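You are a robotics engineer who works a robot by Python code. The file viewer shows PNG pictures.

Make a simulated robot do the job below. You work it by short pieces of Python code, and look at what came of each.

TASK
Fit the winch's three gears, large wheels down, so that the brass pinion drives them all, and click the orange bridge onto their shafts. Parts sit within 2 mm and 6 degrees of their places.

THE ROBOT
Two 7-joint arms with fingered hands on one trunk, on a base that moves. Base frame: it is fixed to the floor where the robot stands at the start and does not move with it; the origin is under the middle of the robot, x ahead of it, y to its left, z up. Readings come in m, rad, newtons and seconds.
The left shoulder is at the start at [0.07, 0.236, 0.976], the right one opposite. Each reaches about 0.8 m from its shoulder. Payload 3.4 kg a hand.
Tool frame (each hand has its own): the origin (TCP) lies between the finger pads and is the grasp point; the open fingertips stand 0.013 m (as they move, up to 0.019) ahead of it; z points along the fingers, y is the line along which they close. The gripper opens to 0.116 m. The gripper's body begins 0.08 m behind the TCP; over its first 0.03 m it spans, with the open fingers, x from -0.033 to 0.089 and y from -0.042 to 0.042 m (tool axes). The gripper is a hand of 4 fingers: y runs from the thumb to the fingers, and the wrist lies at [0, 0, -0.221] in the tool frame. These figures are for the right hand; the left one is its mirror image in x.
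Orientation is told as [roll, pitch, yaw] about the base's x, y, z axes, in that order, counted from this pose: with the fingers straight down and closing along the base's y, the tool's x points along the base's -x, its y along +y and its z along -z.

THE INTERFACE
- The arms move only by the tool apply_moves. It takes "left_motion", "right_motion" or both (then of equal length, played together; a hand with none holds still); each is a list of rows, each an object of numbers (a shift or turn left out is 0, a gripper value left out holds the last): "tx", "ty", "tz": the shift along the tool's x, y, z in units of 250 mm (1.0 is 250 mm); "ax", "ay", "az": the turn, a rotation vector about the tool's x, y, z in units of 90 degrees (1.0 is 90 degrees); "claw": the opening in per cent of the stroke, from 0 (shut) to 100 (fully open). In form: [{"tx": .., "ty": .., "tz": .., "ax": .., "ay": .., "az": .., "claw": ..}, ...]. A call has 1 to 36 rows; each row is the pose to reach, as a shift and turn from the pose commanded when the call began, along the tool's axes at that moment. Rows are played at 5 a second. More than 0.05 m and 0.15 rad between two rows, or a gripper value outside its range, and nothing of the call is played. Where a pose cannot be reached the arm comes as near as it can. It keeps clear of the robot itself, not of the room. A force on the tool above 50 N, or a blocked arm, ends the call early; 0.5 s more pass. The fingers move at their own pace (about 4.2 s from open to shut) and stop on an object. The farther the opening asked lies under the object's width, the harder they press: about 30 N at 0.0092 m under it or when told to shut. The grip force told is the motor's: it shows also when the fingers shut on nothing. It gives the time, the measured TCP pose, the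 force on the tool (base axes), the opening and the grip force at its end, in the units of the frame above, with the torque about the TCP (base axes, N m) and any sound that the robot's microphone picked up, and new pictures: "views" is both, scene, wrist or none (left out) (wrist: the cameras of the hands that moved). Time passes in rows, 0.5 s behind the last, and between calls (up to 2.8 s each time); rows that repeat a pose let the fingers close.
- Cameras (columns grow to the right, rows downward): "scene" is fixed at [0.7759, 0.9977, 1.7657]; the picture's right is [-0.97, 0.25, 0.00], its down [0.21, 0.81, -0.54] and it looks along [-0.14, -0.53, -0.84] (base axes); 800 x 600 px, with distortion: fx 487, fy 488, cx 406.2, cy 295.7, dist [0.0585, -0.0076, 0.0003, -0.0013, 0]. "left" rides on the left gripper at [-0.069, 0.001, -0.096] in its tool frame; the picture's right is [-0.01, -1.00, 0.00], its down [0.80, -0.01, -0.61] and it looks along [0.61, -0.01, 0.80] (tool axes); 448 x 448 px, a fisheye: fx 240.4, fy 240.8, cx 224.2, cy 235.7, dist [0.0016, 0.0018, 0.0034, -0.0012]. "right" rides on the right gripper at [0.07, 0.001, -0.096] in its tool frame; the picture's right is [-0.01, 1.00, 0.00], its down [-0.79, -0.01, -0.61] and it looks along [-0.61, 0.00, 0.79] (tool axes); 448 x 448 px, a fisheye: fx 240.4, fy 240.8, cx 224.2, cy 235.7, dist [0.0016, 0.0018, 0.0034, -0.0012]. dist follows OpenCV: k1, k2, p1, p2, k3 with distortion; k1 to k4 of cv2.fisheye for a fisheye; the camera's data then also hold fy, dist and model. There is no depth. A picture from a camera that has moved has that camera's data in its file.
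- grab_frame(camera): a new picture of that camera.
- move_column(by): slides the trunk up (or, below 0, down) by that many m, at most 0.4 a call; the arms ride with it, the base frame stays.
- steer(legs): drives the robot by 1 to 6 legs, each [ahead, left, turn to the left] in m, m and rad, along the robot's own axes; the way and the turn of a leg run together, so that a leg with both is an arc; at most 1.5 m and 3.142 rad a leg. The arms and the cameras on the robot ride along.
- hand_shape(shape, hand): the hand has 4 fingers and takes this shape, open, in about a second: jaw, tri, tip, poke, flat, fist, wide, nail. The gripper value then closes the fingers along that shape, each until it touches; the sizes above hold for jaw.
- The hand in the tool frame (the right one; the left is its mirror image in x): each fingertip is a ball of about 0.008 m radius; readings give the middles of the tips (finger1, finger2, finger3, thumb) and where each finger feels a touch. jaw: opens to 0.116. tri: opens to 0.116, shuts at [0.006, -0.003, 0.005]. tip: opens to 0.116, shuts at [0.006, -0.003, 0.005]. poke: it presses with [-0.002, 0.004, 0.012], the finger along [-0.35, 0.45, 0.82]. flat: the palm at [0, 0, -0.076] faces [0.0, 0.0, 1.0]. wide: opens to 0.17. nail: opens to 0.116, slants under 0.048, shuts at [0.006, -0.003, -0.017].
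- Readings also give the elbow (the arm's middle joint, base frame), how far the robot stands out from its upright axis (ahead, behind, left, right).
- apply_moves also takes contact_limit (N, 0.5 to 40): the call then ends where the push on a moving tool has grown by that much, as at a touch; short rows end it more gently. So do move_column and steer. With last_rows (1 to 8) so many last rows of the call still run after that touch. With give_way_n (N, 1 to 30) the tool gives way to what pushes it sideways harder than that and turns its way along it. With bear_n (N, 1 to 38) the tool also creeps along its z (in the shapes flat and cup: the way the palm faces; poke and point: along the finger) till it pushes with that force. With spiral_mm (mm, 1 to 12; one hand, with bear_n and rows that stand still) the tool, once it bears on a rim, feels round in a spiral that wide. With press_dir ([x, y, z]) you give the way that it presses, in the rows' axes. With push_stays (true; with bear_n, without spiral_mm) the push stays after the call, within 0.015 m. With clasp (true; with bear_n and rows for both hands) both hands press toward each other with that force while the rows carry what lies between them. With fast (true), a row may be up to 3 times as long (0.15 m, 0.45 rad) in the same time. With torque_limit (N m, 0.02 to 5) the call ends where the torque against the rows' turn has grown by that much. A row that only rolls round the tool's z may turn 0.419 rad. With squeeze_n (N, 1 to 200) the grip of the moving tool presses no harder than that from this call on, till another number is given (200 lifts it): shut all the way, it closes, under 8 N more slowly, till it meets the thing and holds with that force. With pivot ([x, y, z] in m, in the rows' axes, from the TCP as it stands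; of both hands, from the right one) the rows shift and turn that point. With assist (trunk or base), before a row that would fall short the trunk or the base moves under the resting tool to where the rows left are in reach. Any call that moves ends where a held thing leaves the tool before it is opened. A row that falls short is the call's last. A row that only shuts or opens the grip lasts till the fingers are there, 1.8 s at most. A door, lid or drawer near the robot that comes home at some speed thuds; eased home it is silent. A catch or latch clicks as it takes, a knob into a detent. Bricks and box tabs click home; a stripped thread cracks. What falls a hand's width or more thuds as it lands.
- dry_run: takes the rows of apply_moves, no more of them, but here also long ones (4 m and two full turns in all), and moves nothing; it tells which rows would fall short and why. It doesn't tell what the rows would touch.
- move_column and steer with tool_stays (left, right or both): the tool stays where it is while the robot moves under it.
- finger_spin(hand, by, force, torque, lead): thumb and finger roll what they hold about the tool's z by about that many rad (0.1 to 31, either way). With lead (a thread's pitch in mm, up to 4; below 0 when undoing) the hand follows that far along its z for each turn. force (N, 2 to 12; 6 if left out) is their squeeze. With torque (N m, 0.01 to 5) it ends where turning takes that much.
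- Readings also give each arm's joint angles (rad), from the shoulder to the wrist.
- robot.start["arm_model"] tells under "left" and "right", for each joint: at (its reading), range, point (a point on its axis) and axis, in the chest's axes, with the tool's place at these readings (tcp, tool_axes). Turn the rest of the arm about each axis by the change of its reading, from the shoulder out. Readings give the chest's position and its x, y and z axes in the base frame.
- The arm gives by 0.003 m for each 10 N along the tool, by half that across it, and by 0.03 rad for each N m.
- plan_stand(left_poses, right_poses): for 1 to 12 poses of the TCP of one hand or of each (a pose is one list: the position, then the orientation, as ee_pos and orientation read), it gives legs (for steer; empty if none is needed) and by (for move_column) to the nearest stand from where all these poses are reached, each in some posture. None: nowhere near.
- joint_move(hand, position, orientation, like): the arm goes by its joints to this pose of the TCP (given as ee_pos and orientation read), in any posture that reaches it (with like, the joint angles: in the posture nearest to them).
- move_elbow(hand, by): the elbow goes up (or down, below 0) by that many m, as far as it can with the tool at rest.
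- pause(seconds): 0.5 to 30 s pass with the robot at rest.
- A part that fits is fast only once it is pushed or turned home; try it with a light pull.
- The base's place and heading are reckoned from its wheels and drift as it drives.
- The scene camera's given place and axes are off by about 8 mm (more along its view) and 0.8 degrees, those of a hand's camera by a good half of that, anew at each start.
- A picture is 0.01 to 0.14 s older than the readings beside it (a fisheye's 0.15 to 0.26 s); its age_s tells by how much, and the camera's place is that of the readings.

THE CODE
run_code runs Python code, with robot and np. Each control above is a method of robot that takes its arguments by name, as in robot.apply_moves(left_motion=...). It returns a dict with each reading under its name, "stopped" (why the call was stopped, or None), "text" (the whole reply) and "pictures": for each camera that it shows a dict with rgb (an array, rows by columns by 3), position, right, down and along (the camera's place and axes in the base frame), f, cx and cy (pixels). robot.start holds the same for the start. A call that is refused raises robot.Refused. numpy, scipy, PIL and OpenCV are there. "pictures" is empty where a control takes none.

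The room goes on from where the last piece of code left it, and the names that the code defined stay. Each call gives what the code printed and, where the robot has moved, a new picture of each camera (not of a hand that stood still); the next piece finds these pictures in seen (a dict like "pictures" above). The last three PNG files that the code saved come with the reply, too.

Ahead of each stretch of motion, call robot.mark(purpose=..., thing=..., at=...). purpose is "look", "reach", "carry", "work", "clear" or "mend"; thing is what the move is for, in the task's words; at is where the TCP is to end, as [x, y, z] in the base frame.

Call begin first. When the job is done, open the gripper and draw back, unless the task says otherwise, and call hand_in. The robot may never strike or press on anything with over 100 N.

Request:
begin()

```text
The code runs in /workdir/runs/start0.
time_s: 0.0
left_ee_pos: [0.417, 0.2872, 1.0047]
left_orientation: [0.001, 0.001, 0.001]
left_force: [0.3, 0.0, -0.6]
left_moment: [-0.01, 0.0, -0.02]
left_gripper_width: 0.116
left_finger_force: 0.0
left_shape: jaw
left_fingertips: [[-0.0185, 0.0656, 0.0049], [0.0192, 0.0658, 0.005], [0.0183, -0.0664, 0.0054], [-0.0188, -0.0662, 0.0053]]
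left_joint angles: [2.293, 1.004, -1.686, 1.676, -1.112, 2.012, -0.817]
left_elbow: [0.1992, 0.4528, 1.0879]
right_ee_pos: [0.5533, -0.1345, 1.0479]
right_orientation: [-0.001, 0.001, -0.001]
right_force: [-0.5, -0.3, 0.7]
right_moment: [-0.02, -0.01, 0.0]
right_gripper_width: 0.1161
right_finger_force: 0.1
right_shape: jaw
right_fingertips: [[0.0197, 0.0653, 0.0051], [-0.0189, 0.0656, 0.0055], [-0.0193, -0.0662, 0.0059], [0.0192, -0.066, 0.0056]]
right_joint angles: [2.189, 0.096, -1.808, 0.532, 2.04, -2.009, -1.103]
right_elbow: [0.2995, -0.2334, 1.1326]
trunk travel left (down, up): [-0.482, 0.458]
robot x, y, heading: [-0.0043, 0.0018, 0.0]
stands out: [0.601, 0.263, 0.519, 0.303]
chest position: [0.0027, -0.0002, 0.9755]
chest axes: [[1.0, 0.0, -0.0029], [0.0, 1.0, -0.0009], [0.0029, 0.0009, 1.0]]
at 0 s; pictures: scene, right, left
```

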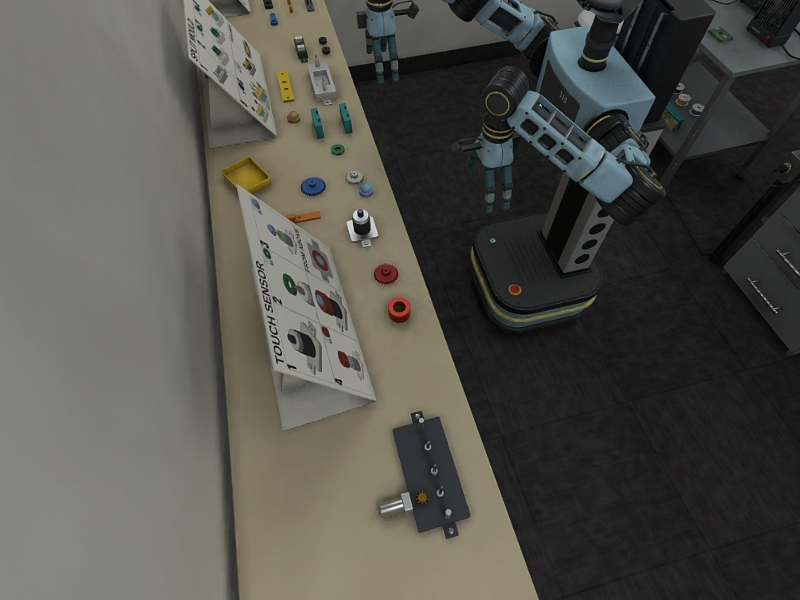

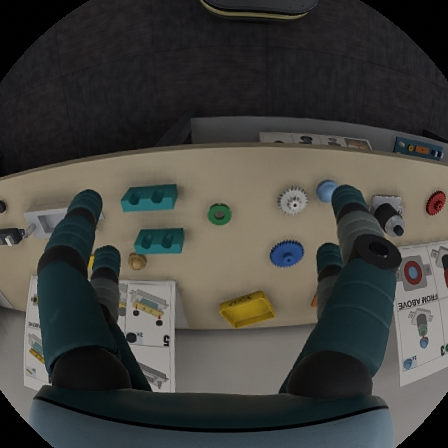

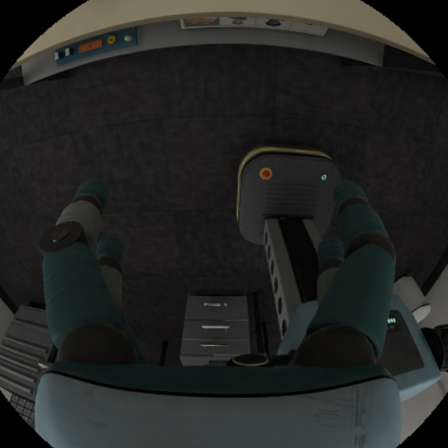

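```python
import cv2, json
from PIL import Image
print(robot.start.keys())
P=robot.start['pictures']
for k,v in P.items():
    print(k,{a:b for a,b in v.items() if a!='rgb'})
def save(img,name,box=None,s=1):
    im=Image.fromarray(np.asarray(img).astype(np.uint8))
    if box: im=im.crop(box)
    im=im.resize((int(im.width*s),int(im.height*s)),Image.BICUBIC)
    im.save(name)
sc=P['scene']['rgb']
save(sc,'a.png',(350,390,500,560),6)
save(sc,'b.png',(260,130,430,340),5)
save(P['right']['rgb'],'c.png',(200,130,448,350),4)
print(json.dumps(robot.start['arm_model'],default=str))
```

```text
dict_keys(['stopped', 'text', 'time_s', 'left_ee_pos', 'left_orientation', 'left_force', 'left_moment', 'left_gripper_width', 'left_finger_force', 'left_shape', 'left_fingertips', 'left_joint angles', 'left_elbow', 'right_ee_pos', 'right_orientation', 'right_force', 'right_moment', 'right_gripper_width', 'right_finger_force', 'right_shape', 'right_fingertips', 'right_joint angles', 'right_elbow', 'trunk travel left (down, up)', 'robot x, y, heading', 'stands out', 'chest position', 'chest axes', 'pictures', 'arm_model'])
scene {'position': array([0.7759, 0.9977, 1.7657]), 'right': array([-0.9677,  0.2521,  0.    ]), 'down': array([ 0.2114,  0.8115, -0.5448]), 'along': array([-0.1374, -0.5272, -0.8386]), 'f': 487.0, 'cx': 406.2, 'cy': 295.7, 'fy': 488.0, 'dist': array([ 0.0585, -0.0076,  0.0003, -0.0013,  0.    ]), 'model': 'radial', 'age_s': 0.093}
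right {'position': array([ 0.4832, -0.1327,  1.1434]), 'right': array([ 0.0076,  1.    , -0.0023]), 'down': array([ 0.7951, -0.0047,  0.6065]), 'along': array([ 0.6064, -0.0065, -0.7951]), 'f': 240.4, 'cx': 224.2, 'cy': 235.7, 'fy': 240.8, 'dist': array([ 0.0016,  0.0018,  0.0034, -0.0012]), 'model': 'fisheye', 'age_s': 0.197}
left {'position': array([0.4868, 0.2877, 1.0998]), 'right': array([ 0.0102, -1.    ,  0.0015]), 'down': array([-0.7952, -0.0071,  0.6062]), 'along': array([-0.6062, -0.0075, -0.7953]), 'f': 240.4, 'cx': 224.2, 'cy': 235.7, 'fy': 240.8, 'dist': array([ 0.0016,  0.0018,  0.0034, -0.0012]), 'model': 'fisheye', 'age_s': 0.217}
{"left": {"at": [2.29301, 1.00339, -1.68599, 1.67552, -1.11108, 2.01167, -0.81612], "range": [[-1.15192, 2.96706], [-0.40143, 2.56563], [-2.56563, 2.56563], [0.03491, 2.51327], [-2.86234, 2.86234], [-2.00713, 2.00713], [-3.00197, 3.00197]], "point": [[0.0672, 0.1683, 0.0004], [0.0672, 0.2352, 0.0005], [0.1002, 0.3044, 0.0298], [0.1974, 0.4505, 0.1116], [0.2748, 0.4127, 0.1649], [0.4104, 0.2849, 0.2535], [0.4107, 0.2849, 0.1985]], "axis": [[0.0, -1.0, -0.0009], [-0.6632, -0.0007, 0.7484], [-0.4023, -0.843, -0.3572], [0.5863, 0.0625, -0.8077], [-0.6572, 0.6196, -0.4292], [0.6846, 0.7289, 0.004], [-0.0047, -0.001, 1.0]], "slides": [false, false, false, false, false, false, false], "tcp": [0.4115, 0.2851, 0.0321], "tool_axes": [[-1.0, -0.0006, -0.0047], [-0.0006, 1.0, 0.001], [0.0047, 0.001, -1.0]]}, "right": {"at": [2.18847, 0.09529, -1.80746, 0.53163, 2.04081, -2.00957, -1.10287], "range": [[-1.15192, 2.96706], [-0.40143, 2.56563], [-2.56563, 2.56563], [0.03491, 2.51327], [-2.86234, 2.86234], [-2.00713, 2.00713], [-3.00197, 3.00197]], "point": [[0.0672, -0.1701, 0.0001], [0.0672, -0.237, 0.0001], [0.1336, -0.2448, 0.0476], [0.2947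, -0.2354, 0.1545], [0.3795, -0.221, 0.208], [0.5457, -0.1368, 0.2967], [0.546, -0.1367, 0.2417]], "axis": [[0.0, -1.0, -0.0009], [0.5815, 0.0007, -0.8135], [0.8098, -0.0956, 0.5788], [-0.5472, 0.2327, 0.804], [0.8053, 0.4082, 0.4299], [0.4513, -0.8924, 0.002], [0.006, 0.0008, -1.0]], "slides": [false, false, false, false, false, false, false], "tcp": [0.547, -0.1366, 0.0753], "tool_axes": [[-1.0, -0.0004, -0.006], [-0.0004, 1.0, 0.0007], [0.006, 0.0008, -1.0]]}}
at 0 s; pictures: a.png, b.png, c.png
```

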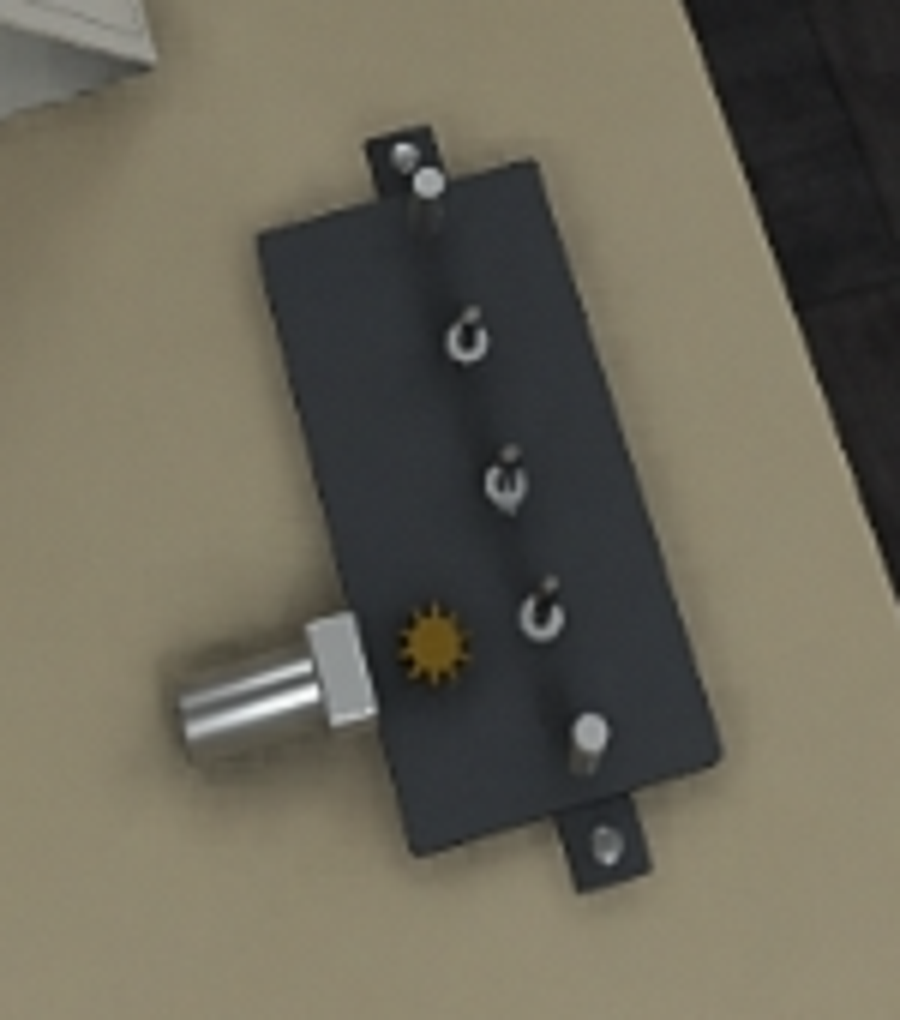

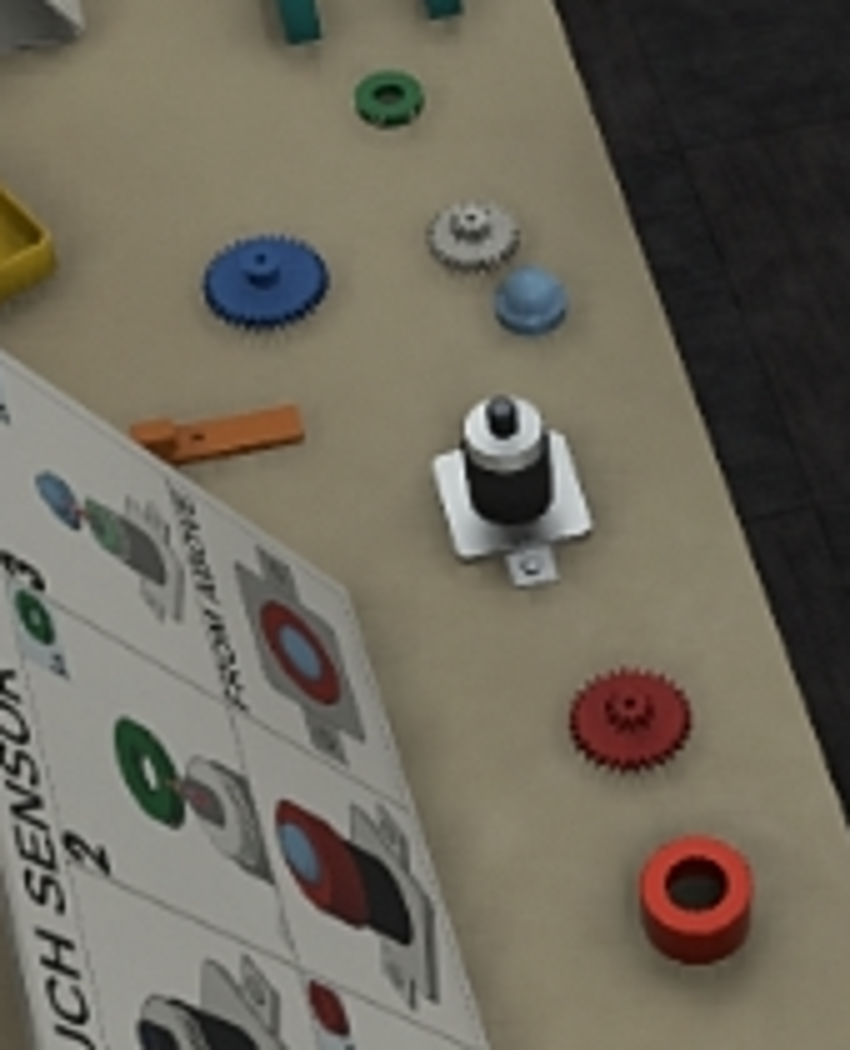

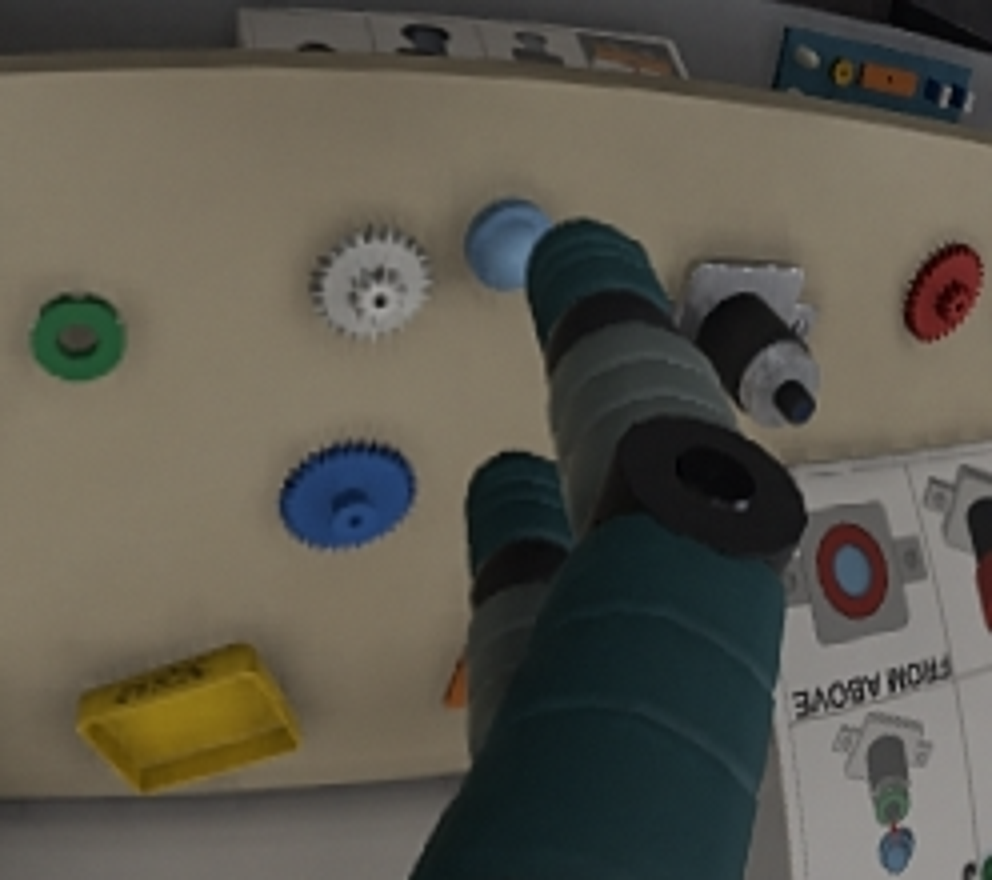

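```python
from scipy.spatial.transform import Rotation as Rot
def Rc(c): return np.stack([c['right'],c['down'],c['along']],1)
def K(c): return np.array([[c['f'],0,c['cx']],[0,c['fy'],c['cy']],[0,0,1.]])
def ray(c,uv):
    p=np.array(uv,float).reshape(-1,1,2)
    if c['model']=='fisheye':
        x=(p[:,0,0]-c['cx'])/c['f']; y=(p[:,0,1]-c['cy'])/c['fy']
        rd=np.hypot(x,y); th=rd.copy(); k=c['dist']
        for _ in range(10):
            th=rd/(1+k[0]*th**2+k[1]*th**4+k[2]*th**6+k[3]*th**8)
        s=np.sin(th)/np.maximum(rd,1e-9)
        d=np.stack([x*s,y*s,np.cos(th)],1)
    else:
        n=cv2.undistortPoints(p,K(c),np.array(c['dist'])).reshape(-1,2)
        d=np.c_[n,np.ones(len(n))]
    d=d@Rc(c).T
    d/=np.linalg.norm(d,axis=1,keepdims=True)
    return d[0] if np.ndim(uv)==1 else d
def proj(c,X):
    X=np.array(X,float); one=X.ndim==1
    q=(X.reshape(-1,3)-c['position'])@Rc(c)
    if c['model']=='fisheye':
        r=np.hypot(q[:,0],q[:,1]); th=np.arctan2(r,q[:,2]); k=c['dist']
        td=th*(1+k[0]*th**2+k[1]*th**4+k[2]*th**6+k[3]*th**8)
        s=td/np.maximum(r,1e-12)
        uv=np.stack([c['f']*q[:,0]*s+c['cx'],c['fy']*q[:,1]*s+c['cy']],1)
    else:
        uv=cv2.projectPoints(q.reshape(-1,1,3),np.zeros(3),np.zeros(3),K(c),np.array(c['dist']))[0].reshape(-1,2)
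    return uv[0] if one else uv
def onz(c,uv,z):
    d=ray(c,uv); 
    if d.ndim==1: return c['position']+d*(z-c['position'][2])/d[2]
    return c['position']+d*((z-c['position'][2])/d[:,2])[:,None]
def tri(obs):
    A=np.zeros((3,3));b=np.zeros(3)
    for c,uv in obs:
        d=ray(c,uv);M=np.eye(3)-np.outer(d,d);A+=M;b+=M@c['position']
    X=np.linalg.solve(A,b)
    return X,[np.round(proj(c,X)-uv,1) for c,uv in obs]
def avg(cam,n=8):
    fs=[robot.grab_frame(camera=cam)['pictures'][cam] for _ in range(n)]
    c=dict(fs[-1]); c['rgb']=np.mean([f['rgb'].astype(float) for f in fs],0)
    return c
S0=avg('scene',12); R0=avg('right',8); L0=avg('left',4)
def bp(x,y): return (260+x/5-.5,130+y/5-.5)
def cp(x,y): return (200+x/4-.5,130+y/4-.5)
for n,a,b in [('white hole',bp(471,217),cp(380,301)),('blue hole',bp(261,259),cp(354,521)),('red hole',bp(630,704),cp(960,303)),('green',bp(389,93),cp(77,339)),('sensor tip',bp(501,403),cp(800,408))]:
    print(n,tri([(S0,a),(R0,b)]))
save(S0['rgb'],'a.png',(370,400,480,545),8)
save(S0['rgb'],'b.png',(270,160,410,300),7)
save(L0['rgb'],'c.png',(0,0,448,100),3)
```

```text
white hole (array([ 0.66288351, -0.02289241,  0.82280165]), [array([-1.4, -0.6]), array([ 1.1, -2.4])])
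blue hole (array([ 0.77824195, -0.01655019,  0.82547794]), [array([-1.1, -0.7]), array([ 0.9, -1.6])])
red hole (array([0.65249832, 0.31725476, 0.81657288]), [array([-1. , -0.1]), array([ 0.5, -1. ])])
green (array([ 0.68665116, -0.14218764,  0.81484016]), [array([-1. , -0.7]), array([ 1. , -1.9])])
sensor tip (array([0.67944016, 0.16322258, 0.87274937]), [array([-1.1, -0.3]), array([ 0.8, -1.4])])
at 0 s; pictures: a.png, b.png, c.png
```

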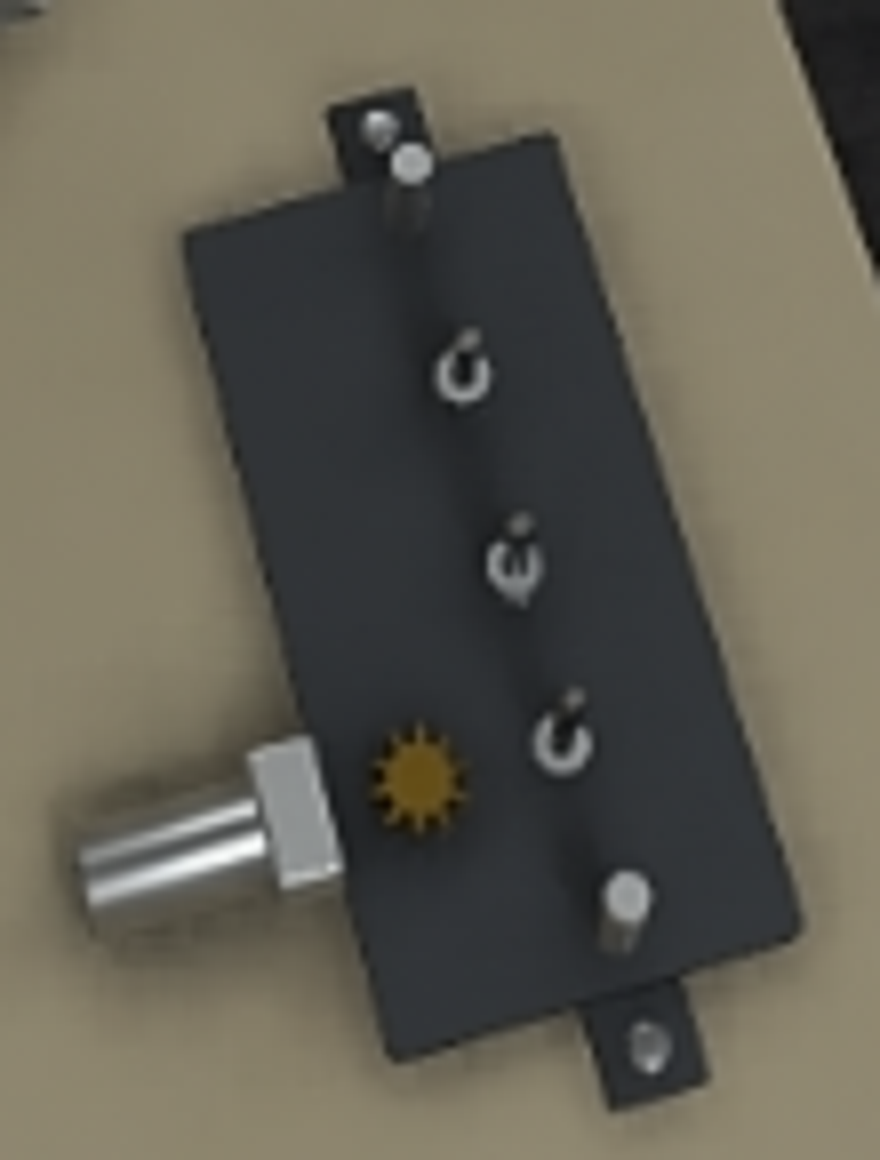

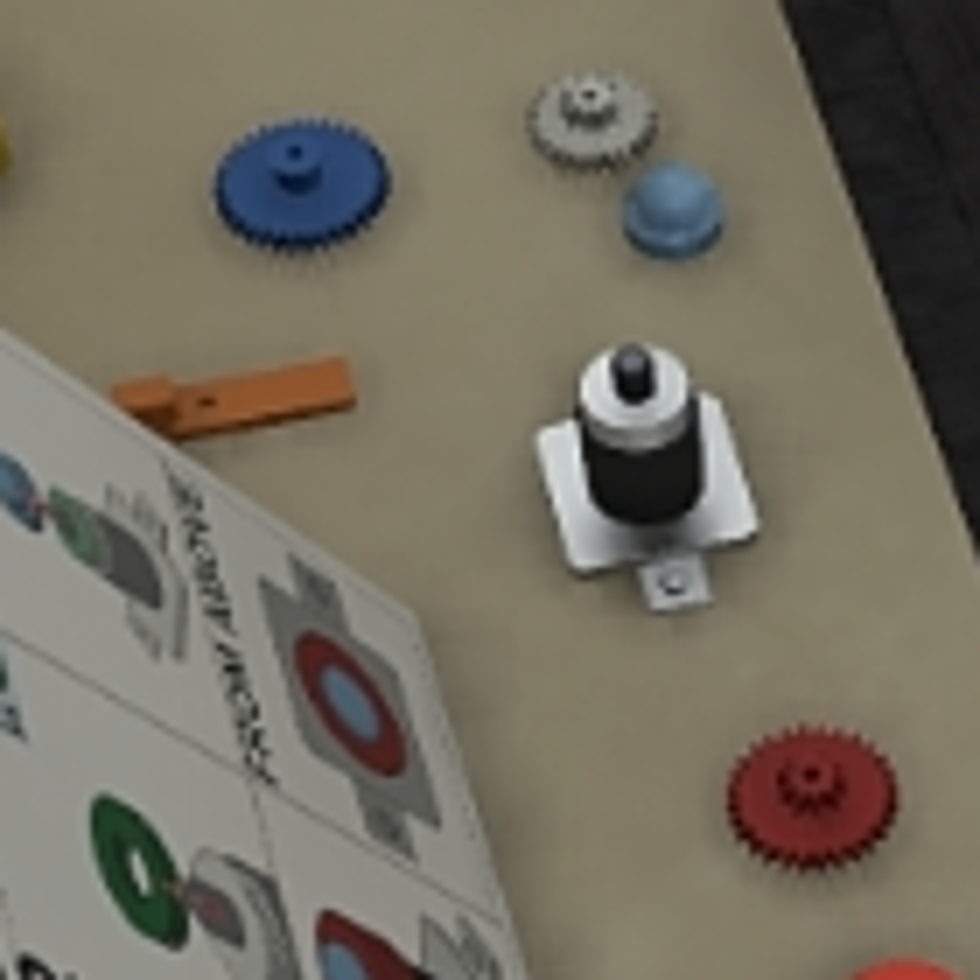

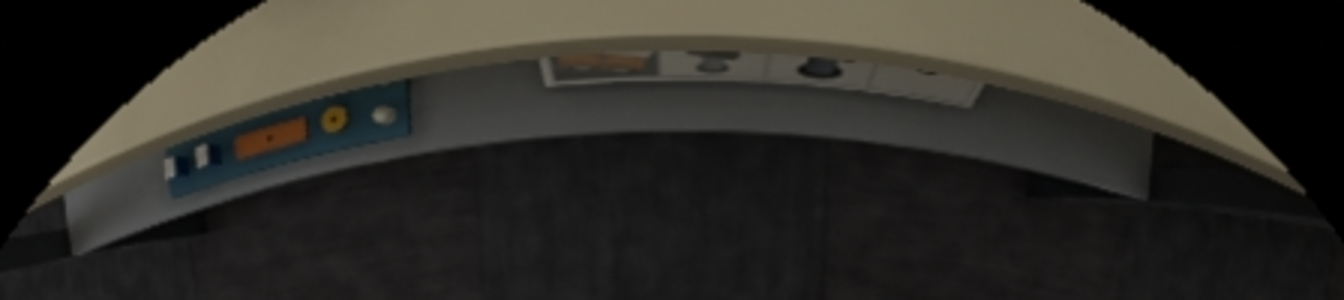

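```python
np.set_printoptions(precision=4,suppress=True,linewidth=150)
def ap(x,y): return (370+x/8-.5,400+y/8-.5)
def bp(x,y): return (270+x/7-.5,160+y/7-.5)
for n,p,z in [('c1',(183,235),.81),('c2',(553,133),.81),('c3',(805,935),.81),('c4',(395,1063),.81),('s1b',(463,373),.812),('s2b',(514,568),.812),('s3b',(563,745),.812),('s1t',(468,338),.845),('s2t',(519,523),.845),('s3t',(573,698),.845),('pin',(419,779),.82),('post1',(411,163),.84),('post2',(627,895),.84),('post1b',(407,215),.81),('post2b',(618,935),.81)]:
    print(n,onz(S0,ap(*p),z))
for n,p,z in [('bl',(213,188),.808),('br',(392,178),.808),('wl',(527,122),.808),('wr',(658,117),.808),('rl',(727,800),.808),('rr',(899,793),.808),('br1',(345,358),.808),('br2',(356,395),.808),('brh',(206,402),.808),('brk',(145,390),.82)]:
    print(n,onz(S0,bp(*p),z))
for p in [(538,598),(460,378),(380,160),(325,0),(238,598),(228,400),(208,150),(376,401),(283,430)]:
    print(p,onz(S0,p,.8))
save(np.clip(R0['rgb']*1.6,0,255),'a.png',(240,110,448,175),6)
save(np.clip(L0['rgb']*1.9,0,255),'b.png',(170,5,340,45),8)
save(np.clip(S0['rgb']*1.2,0,255),'c.png',(170,0,420,200),5)
```

```text
c1 [0.7248 0.6937 0.81  ]
c2 [0.6288 0.6921 0.81  ]
c3 [0.6269 0.8811 0.81  ]
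c4 [0.7225 0.8827 0.81  ]
s1b [0.6672 0.744  0.812 ]
s2b [0.668  0.7903 0.812 ]
s3b [0.6681 0.8302 0.812 ]
s1t [0.6676 0.7453 0.845 ]
s2t [0.6679 0.7883 0.845 ]
s3t [0.6669 0.8272 0.845 ]
pin [0.7027 0.8303 0.82  ]
post1 [0.6688 0.7002 0.84  ]
post2 [0.6666 0.8677 0.84  ]
post1b [0.6699 0.7029 0.81  ]
post2b [0.6674 0.8707 0.81  ]
bl [ 0.8097 -0.0206  0.808 ]
br [ 0.7415 -0.0089  0.808 ]
wl [ 0.6848 -0.0263  0.808 ]
wr [ 0.634  -0.0162  0.808 ]
rl [0.6798 0.3147 0.808 ]
rr [0.6217 0.3268 0.808 ]
br1 [0.7744 0.0797 0.808 ]
br2 [0.7734 0.099  0.808 ]
brh [0.8278 0.0888 0.808 ]
brk [0.8479 0.0888 0.82  ]
(538, 598) [0.5561 1.0229 0.8   ]
(460, 378) [0.5594 0.621  0.8   ]
(380, 160) [ 0.5734 -0.0769  0.8   ]
(325, 0) [ 0.5785 -0.97    0.8   ]
(238, 598) [1.0364 0.8962 0.8   ]
(228, 400) [1.0364 0.5452 0.8   ]
(208, 150) [ 1.0438 -0.2367  0.8   ]
(376, 401) [0.7434 0.6256 0.8   ]
(283, 430) [0.9351 0.6367 0.8   ]
at 0 s; pictures: a.png, b.png, c.png
```

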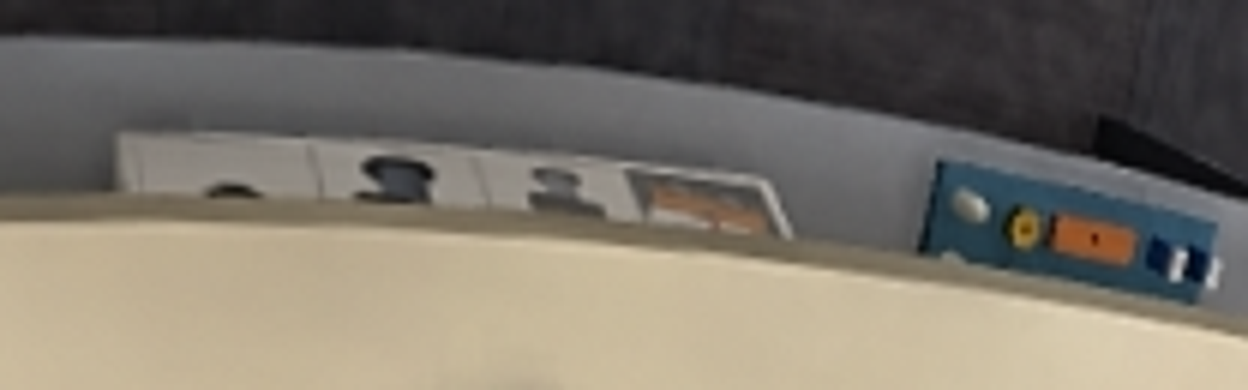

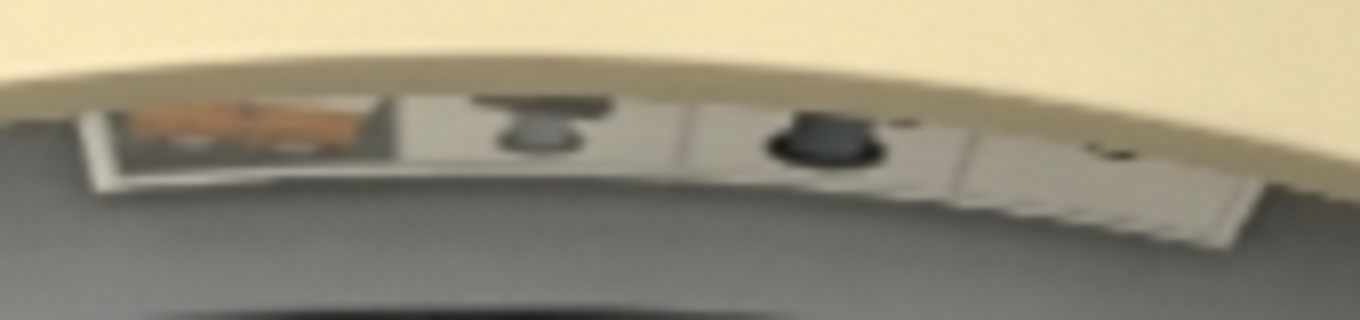

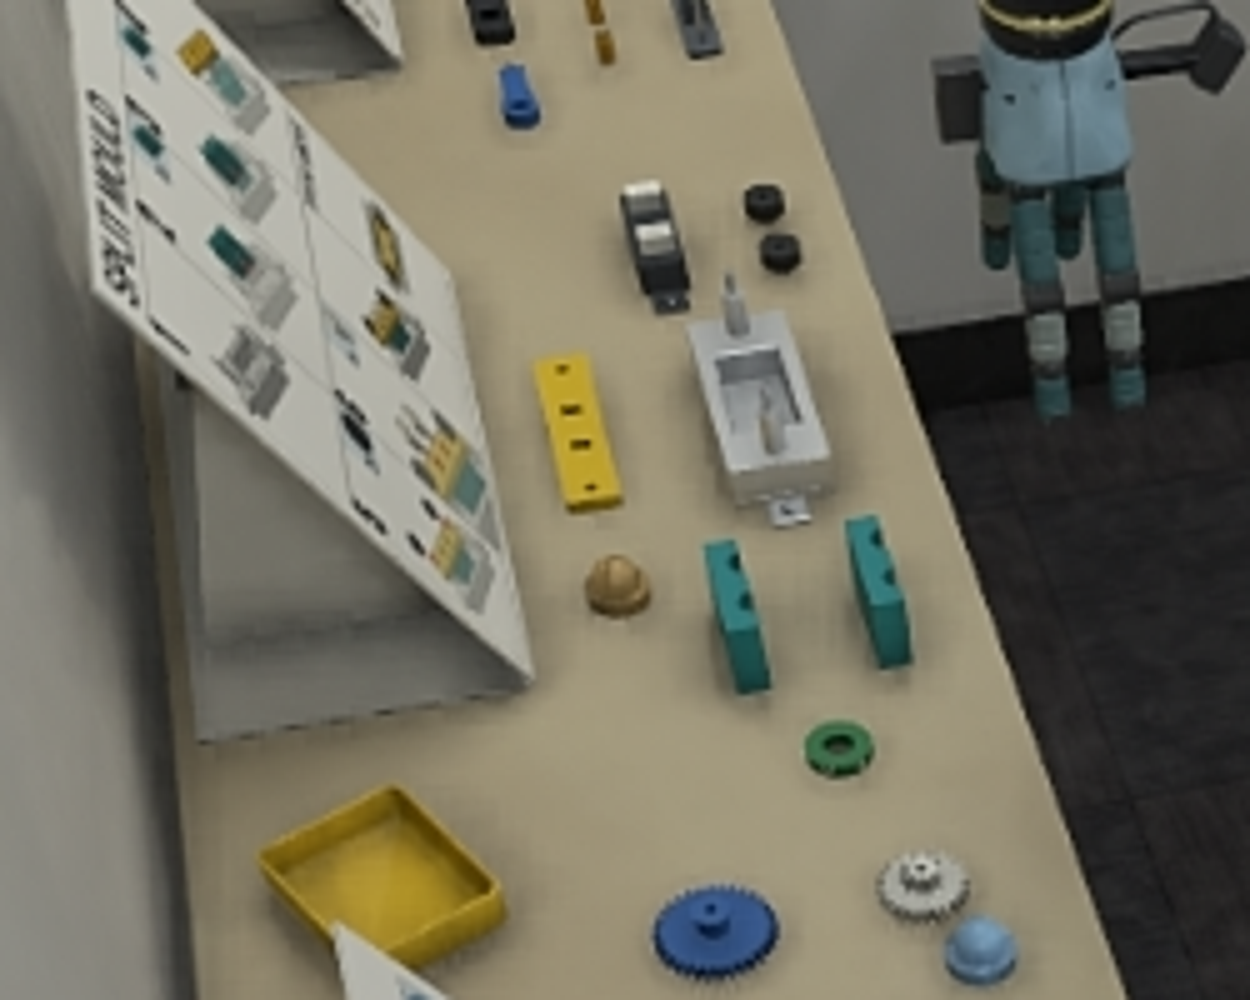

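```python
S0=avg('scene',24)
im=Image.fromarray(np.clip(R0['rgb']*1.6,0,255).astype(np.uint8)).crop((210,280,290,340)).rotate(180).resize((960,720),Image.LANCZOS); im.save('a.png')
save(np.clip((S0['rgb']/255)**.7*300,0,255),'b.png',(410,432,460,507),14)
save(np.clip(R0['rgb']*1.5,0,255),'c.png',(260,175,330,275),10)
```

```text
at 0 s; pictures: a.png, b.png, c.png
```

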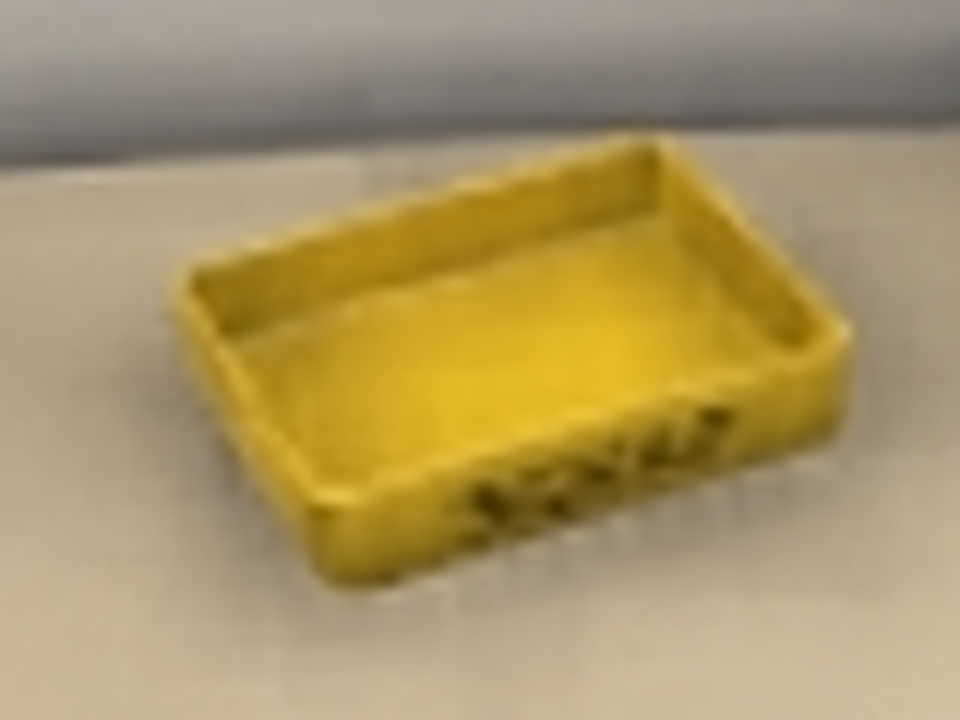

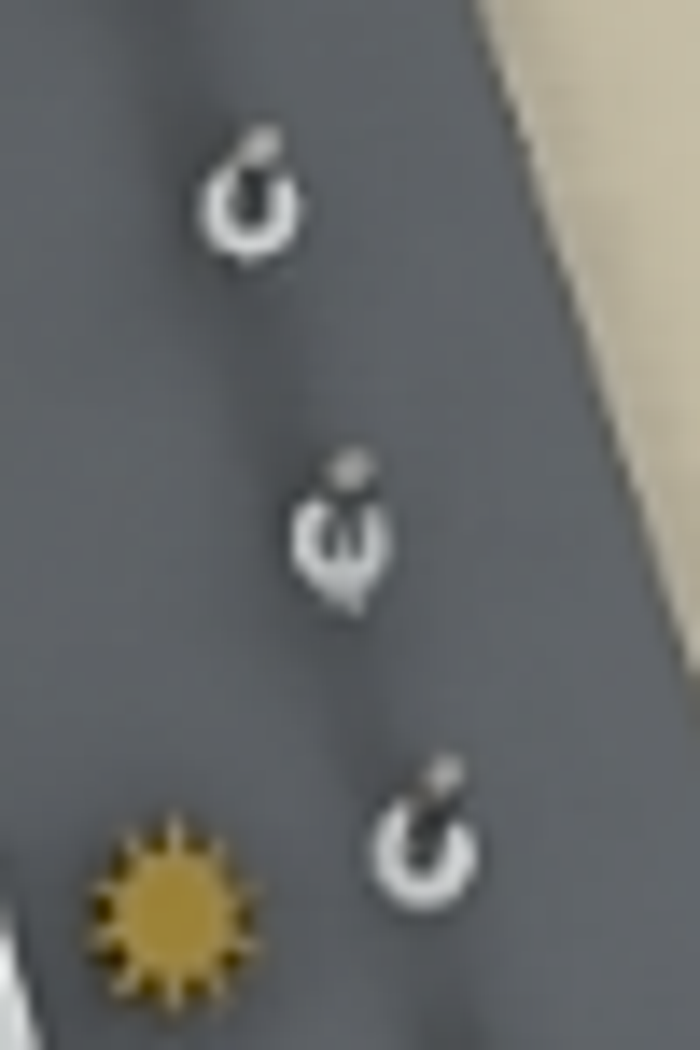

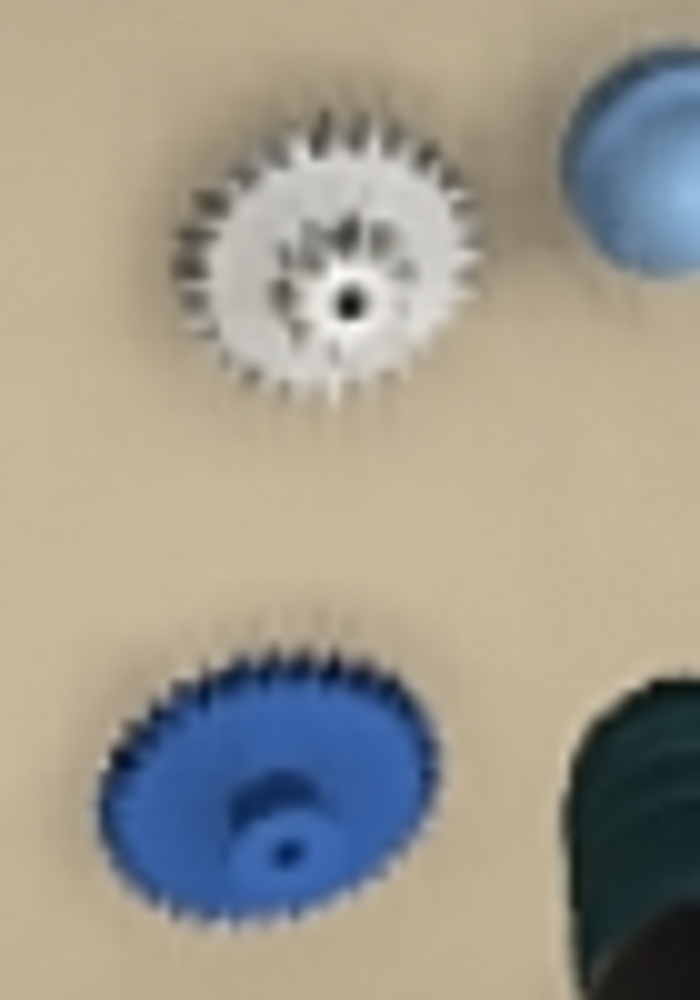

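```python
def ra(x,y): return (240+x/6-.5,110+y/6-.5)
def lb(x,y): return (170+x/8-.5,5+y/8-.5)
print('sheet c1',tri([(R0,ra(120,131)),(L0,lb(1228,248))]))
print('sheet c2',tri([(R0,ra(768,177)),(L0,lb(98,192))]))
print('board',tri([(R0,ra(940,160)),(L0,(409/3-.5,136/3-.5))]))
print('shelf corner',tri([(R0,(192,118)),(L0,(1148/3-.5,200/3-.5))]))
print('estop',tri([(S0,(515,289)),(L0,(265.5,173.5))]))
print('led',tri([(S0,(492.5,240.5)),(L0,(324,177))]))
for z in (.2,.25,.3):
    print(z,[onz(L0,p,z) for p in [(285,148),(240,200)]],[onz(L0,p,z) for p in [(224,43),(100,60),(25,84)]])
print('sign', onz(S0,(329,247),.8), onz(S0,(376,401),.8))
for z in (.95,1.0,1.05): print(z,onz(S0,(237,187),z),onz(S0,(274,371),z))
print('signc',tri([(S0,(237,187)),(R0,(401,386))]),tri([(S0,(329,247)),(R0,(396,246))]))
def ps(**k):
    r=robot.plan_stand(**k); print(r['text'])
ps(right_poses=[[.66,-.022,.82,0,0,0],[.66,-.022,.95,0,0,0]],left_poses=[[.651,.32,.82,0,0,0],[.651,.32,.95,0,0,0]])
ps(right_poses=[[.777,-.016,.82,0,0,0]],left_poses=[[.85,.088,.82,0,0,0]])
ps(left_poses=[[.777,-.016,.82,0,0,0]],right_poses=[[.85,.088,.82,0,0,0]])
ps(left_poses=[[.777,-.016,.82,0,0,0],[.85,.088,.82,0,0,0],[.66,-.022,.82,0,0,0],[.668,.83,.83,0,0,0]])
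save(np.clip((S0['rgb']/255)**.6*300,0,255),'a.png',(420,0,720,350),3)
save(np.clip((L0['rgb']/255)**.6*300,0,255),'b.png',None,2)
save(np.clip((R0['rgb']/255)**.6*300,0,255),'c.png',None,2)
```

```text
sheet c1 (array([ 0.6644, -0.015 ,  0.3173]), [array([-0. , -0.1]), array([ 0.1, -0.1])])
sheet c2 (array([0.6547, 0.4136, 0.3143]), [array([-0. ,  0.3]), array([0.1, 0.4])])
board (array([0.6208, 0.5619, 0.3044]), [array([-0. ,  0.1]), array([0. , 0.2])])
shelf corner (array([ 0.6143, -0.2433,  0.3212]), [array([-0. , -0.3]), array([ 0.1, -0.2])])
estop (array([0.1385, 0.1277, 0.2642]), [array([-1.4,  0.5]), array([-0.1,  1.4])])
led (array([ 0.1375, -0.1134,  0.2607]), [array([-1.2,  0.5]), array([-0.1,  1.2])])
0.2 [array([0.2308, 0.0473, 0.2   ]), array([-0.0074,  0.2138,  0.2   ])] [array([0.62  , 0.2882, 0.2   ]), array([0.6076, 0.7441, 0.2   ]), array([0.6074, 1.1392, 0.2   ])]
0.25 [array([0.2451, 0.0607, 0.25  ]), array([0.02  , 0.2179, 0.25  ])] [array([0.6126, 0.2882, 0.25  ]), array([0.6009, 0.7188, 0.25  ]), array([0.6007, 1.0919, 0.25  ])]
0.3 [array([0.2593, 0.074 , 0.3   ]), array([0.0475, 0.222 , 0.3   ])] [array([0.6052, 0.2882, 0.3   ]), array([0.5942, 0.6934, 0.3   ]), array([0.594 , 1.0446, 0.3   ])]
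sign [0.7692 0.2001 0.8   ] [0.7434 0.6256 0.8   ]
0.95 [0.9446 0.0976 0.95  ] [0.9138 0.5813 0.95  ]
1.0 [0.9342 0.1528 1.    ] [0.9054 0.6068 1.    ]
1.05 [0.9239 0.2079 1.05  ] [0.8969 0.6323 1.05  ]
signc (array([0.9226, 0.2206, 1.0643]), [array([-0.9, -1. ]), array([ 0.6, -1.1])]) (array([0.7634, 0.2249, 0.8247]), [array([2.8, 0.9]), array([-1.5,  2.8])])
legs: [[0.225, 0.075, 0.0]]
by: 0.0
legs: [[0.375, 0.0, 0.0]]
by: 0.0
legs: [[0.45, 0.075, 0.0]]
by: 0.0
legs: [[0.45, 0.15, 0.0]]
by: 0.1
at 0 s; pictures: scene, a.png, b.png, c.png
```

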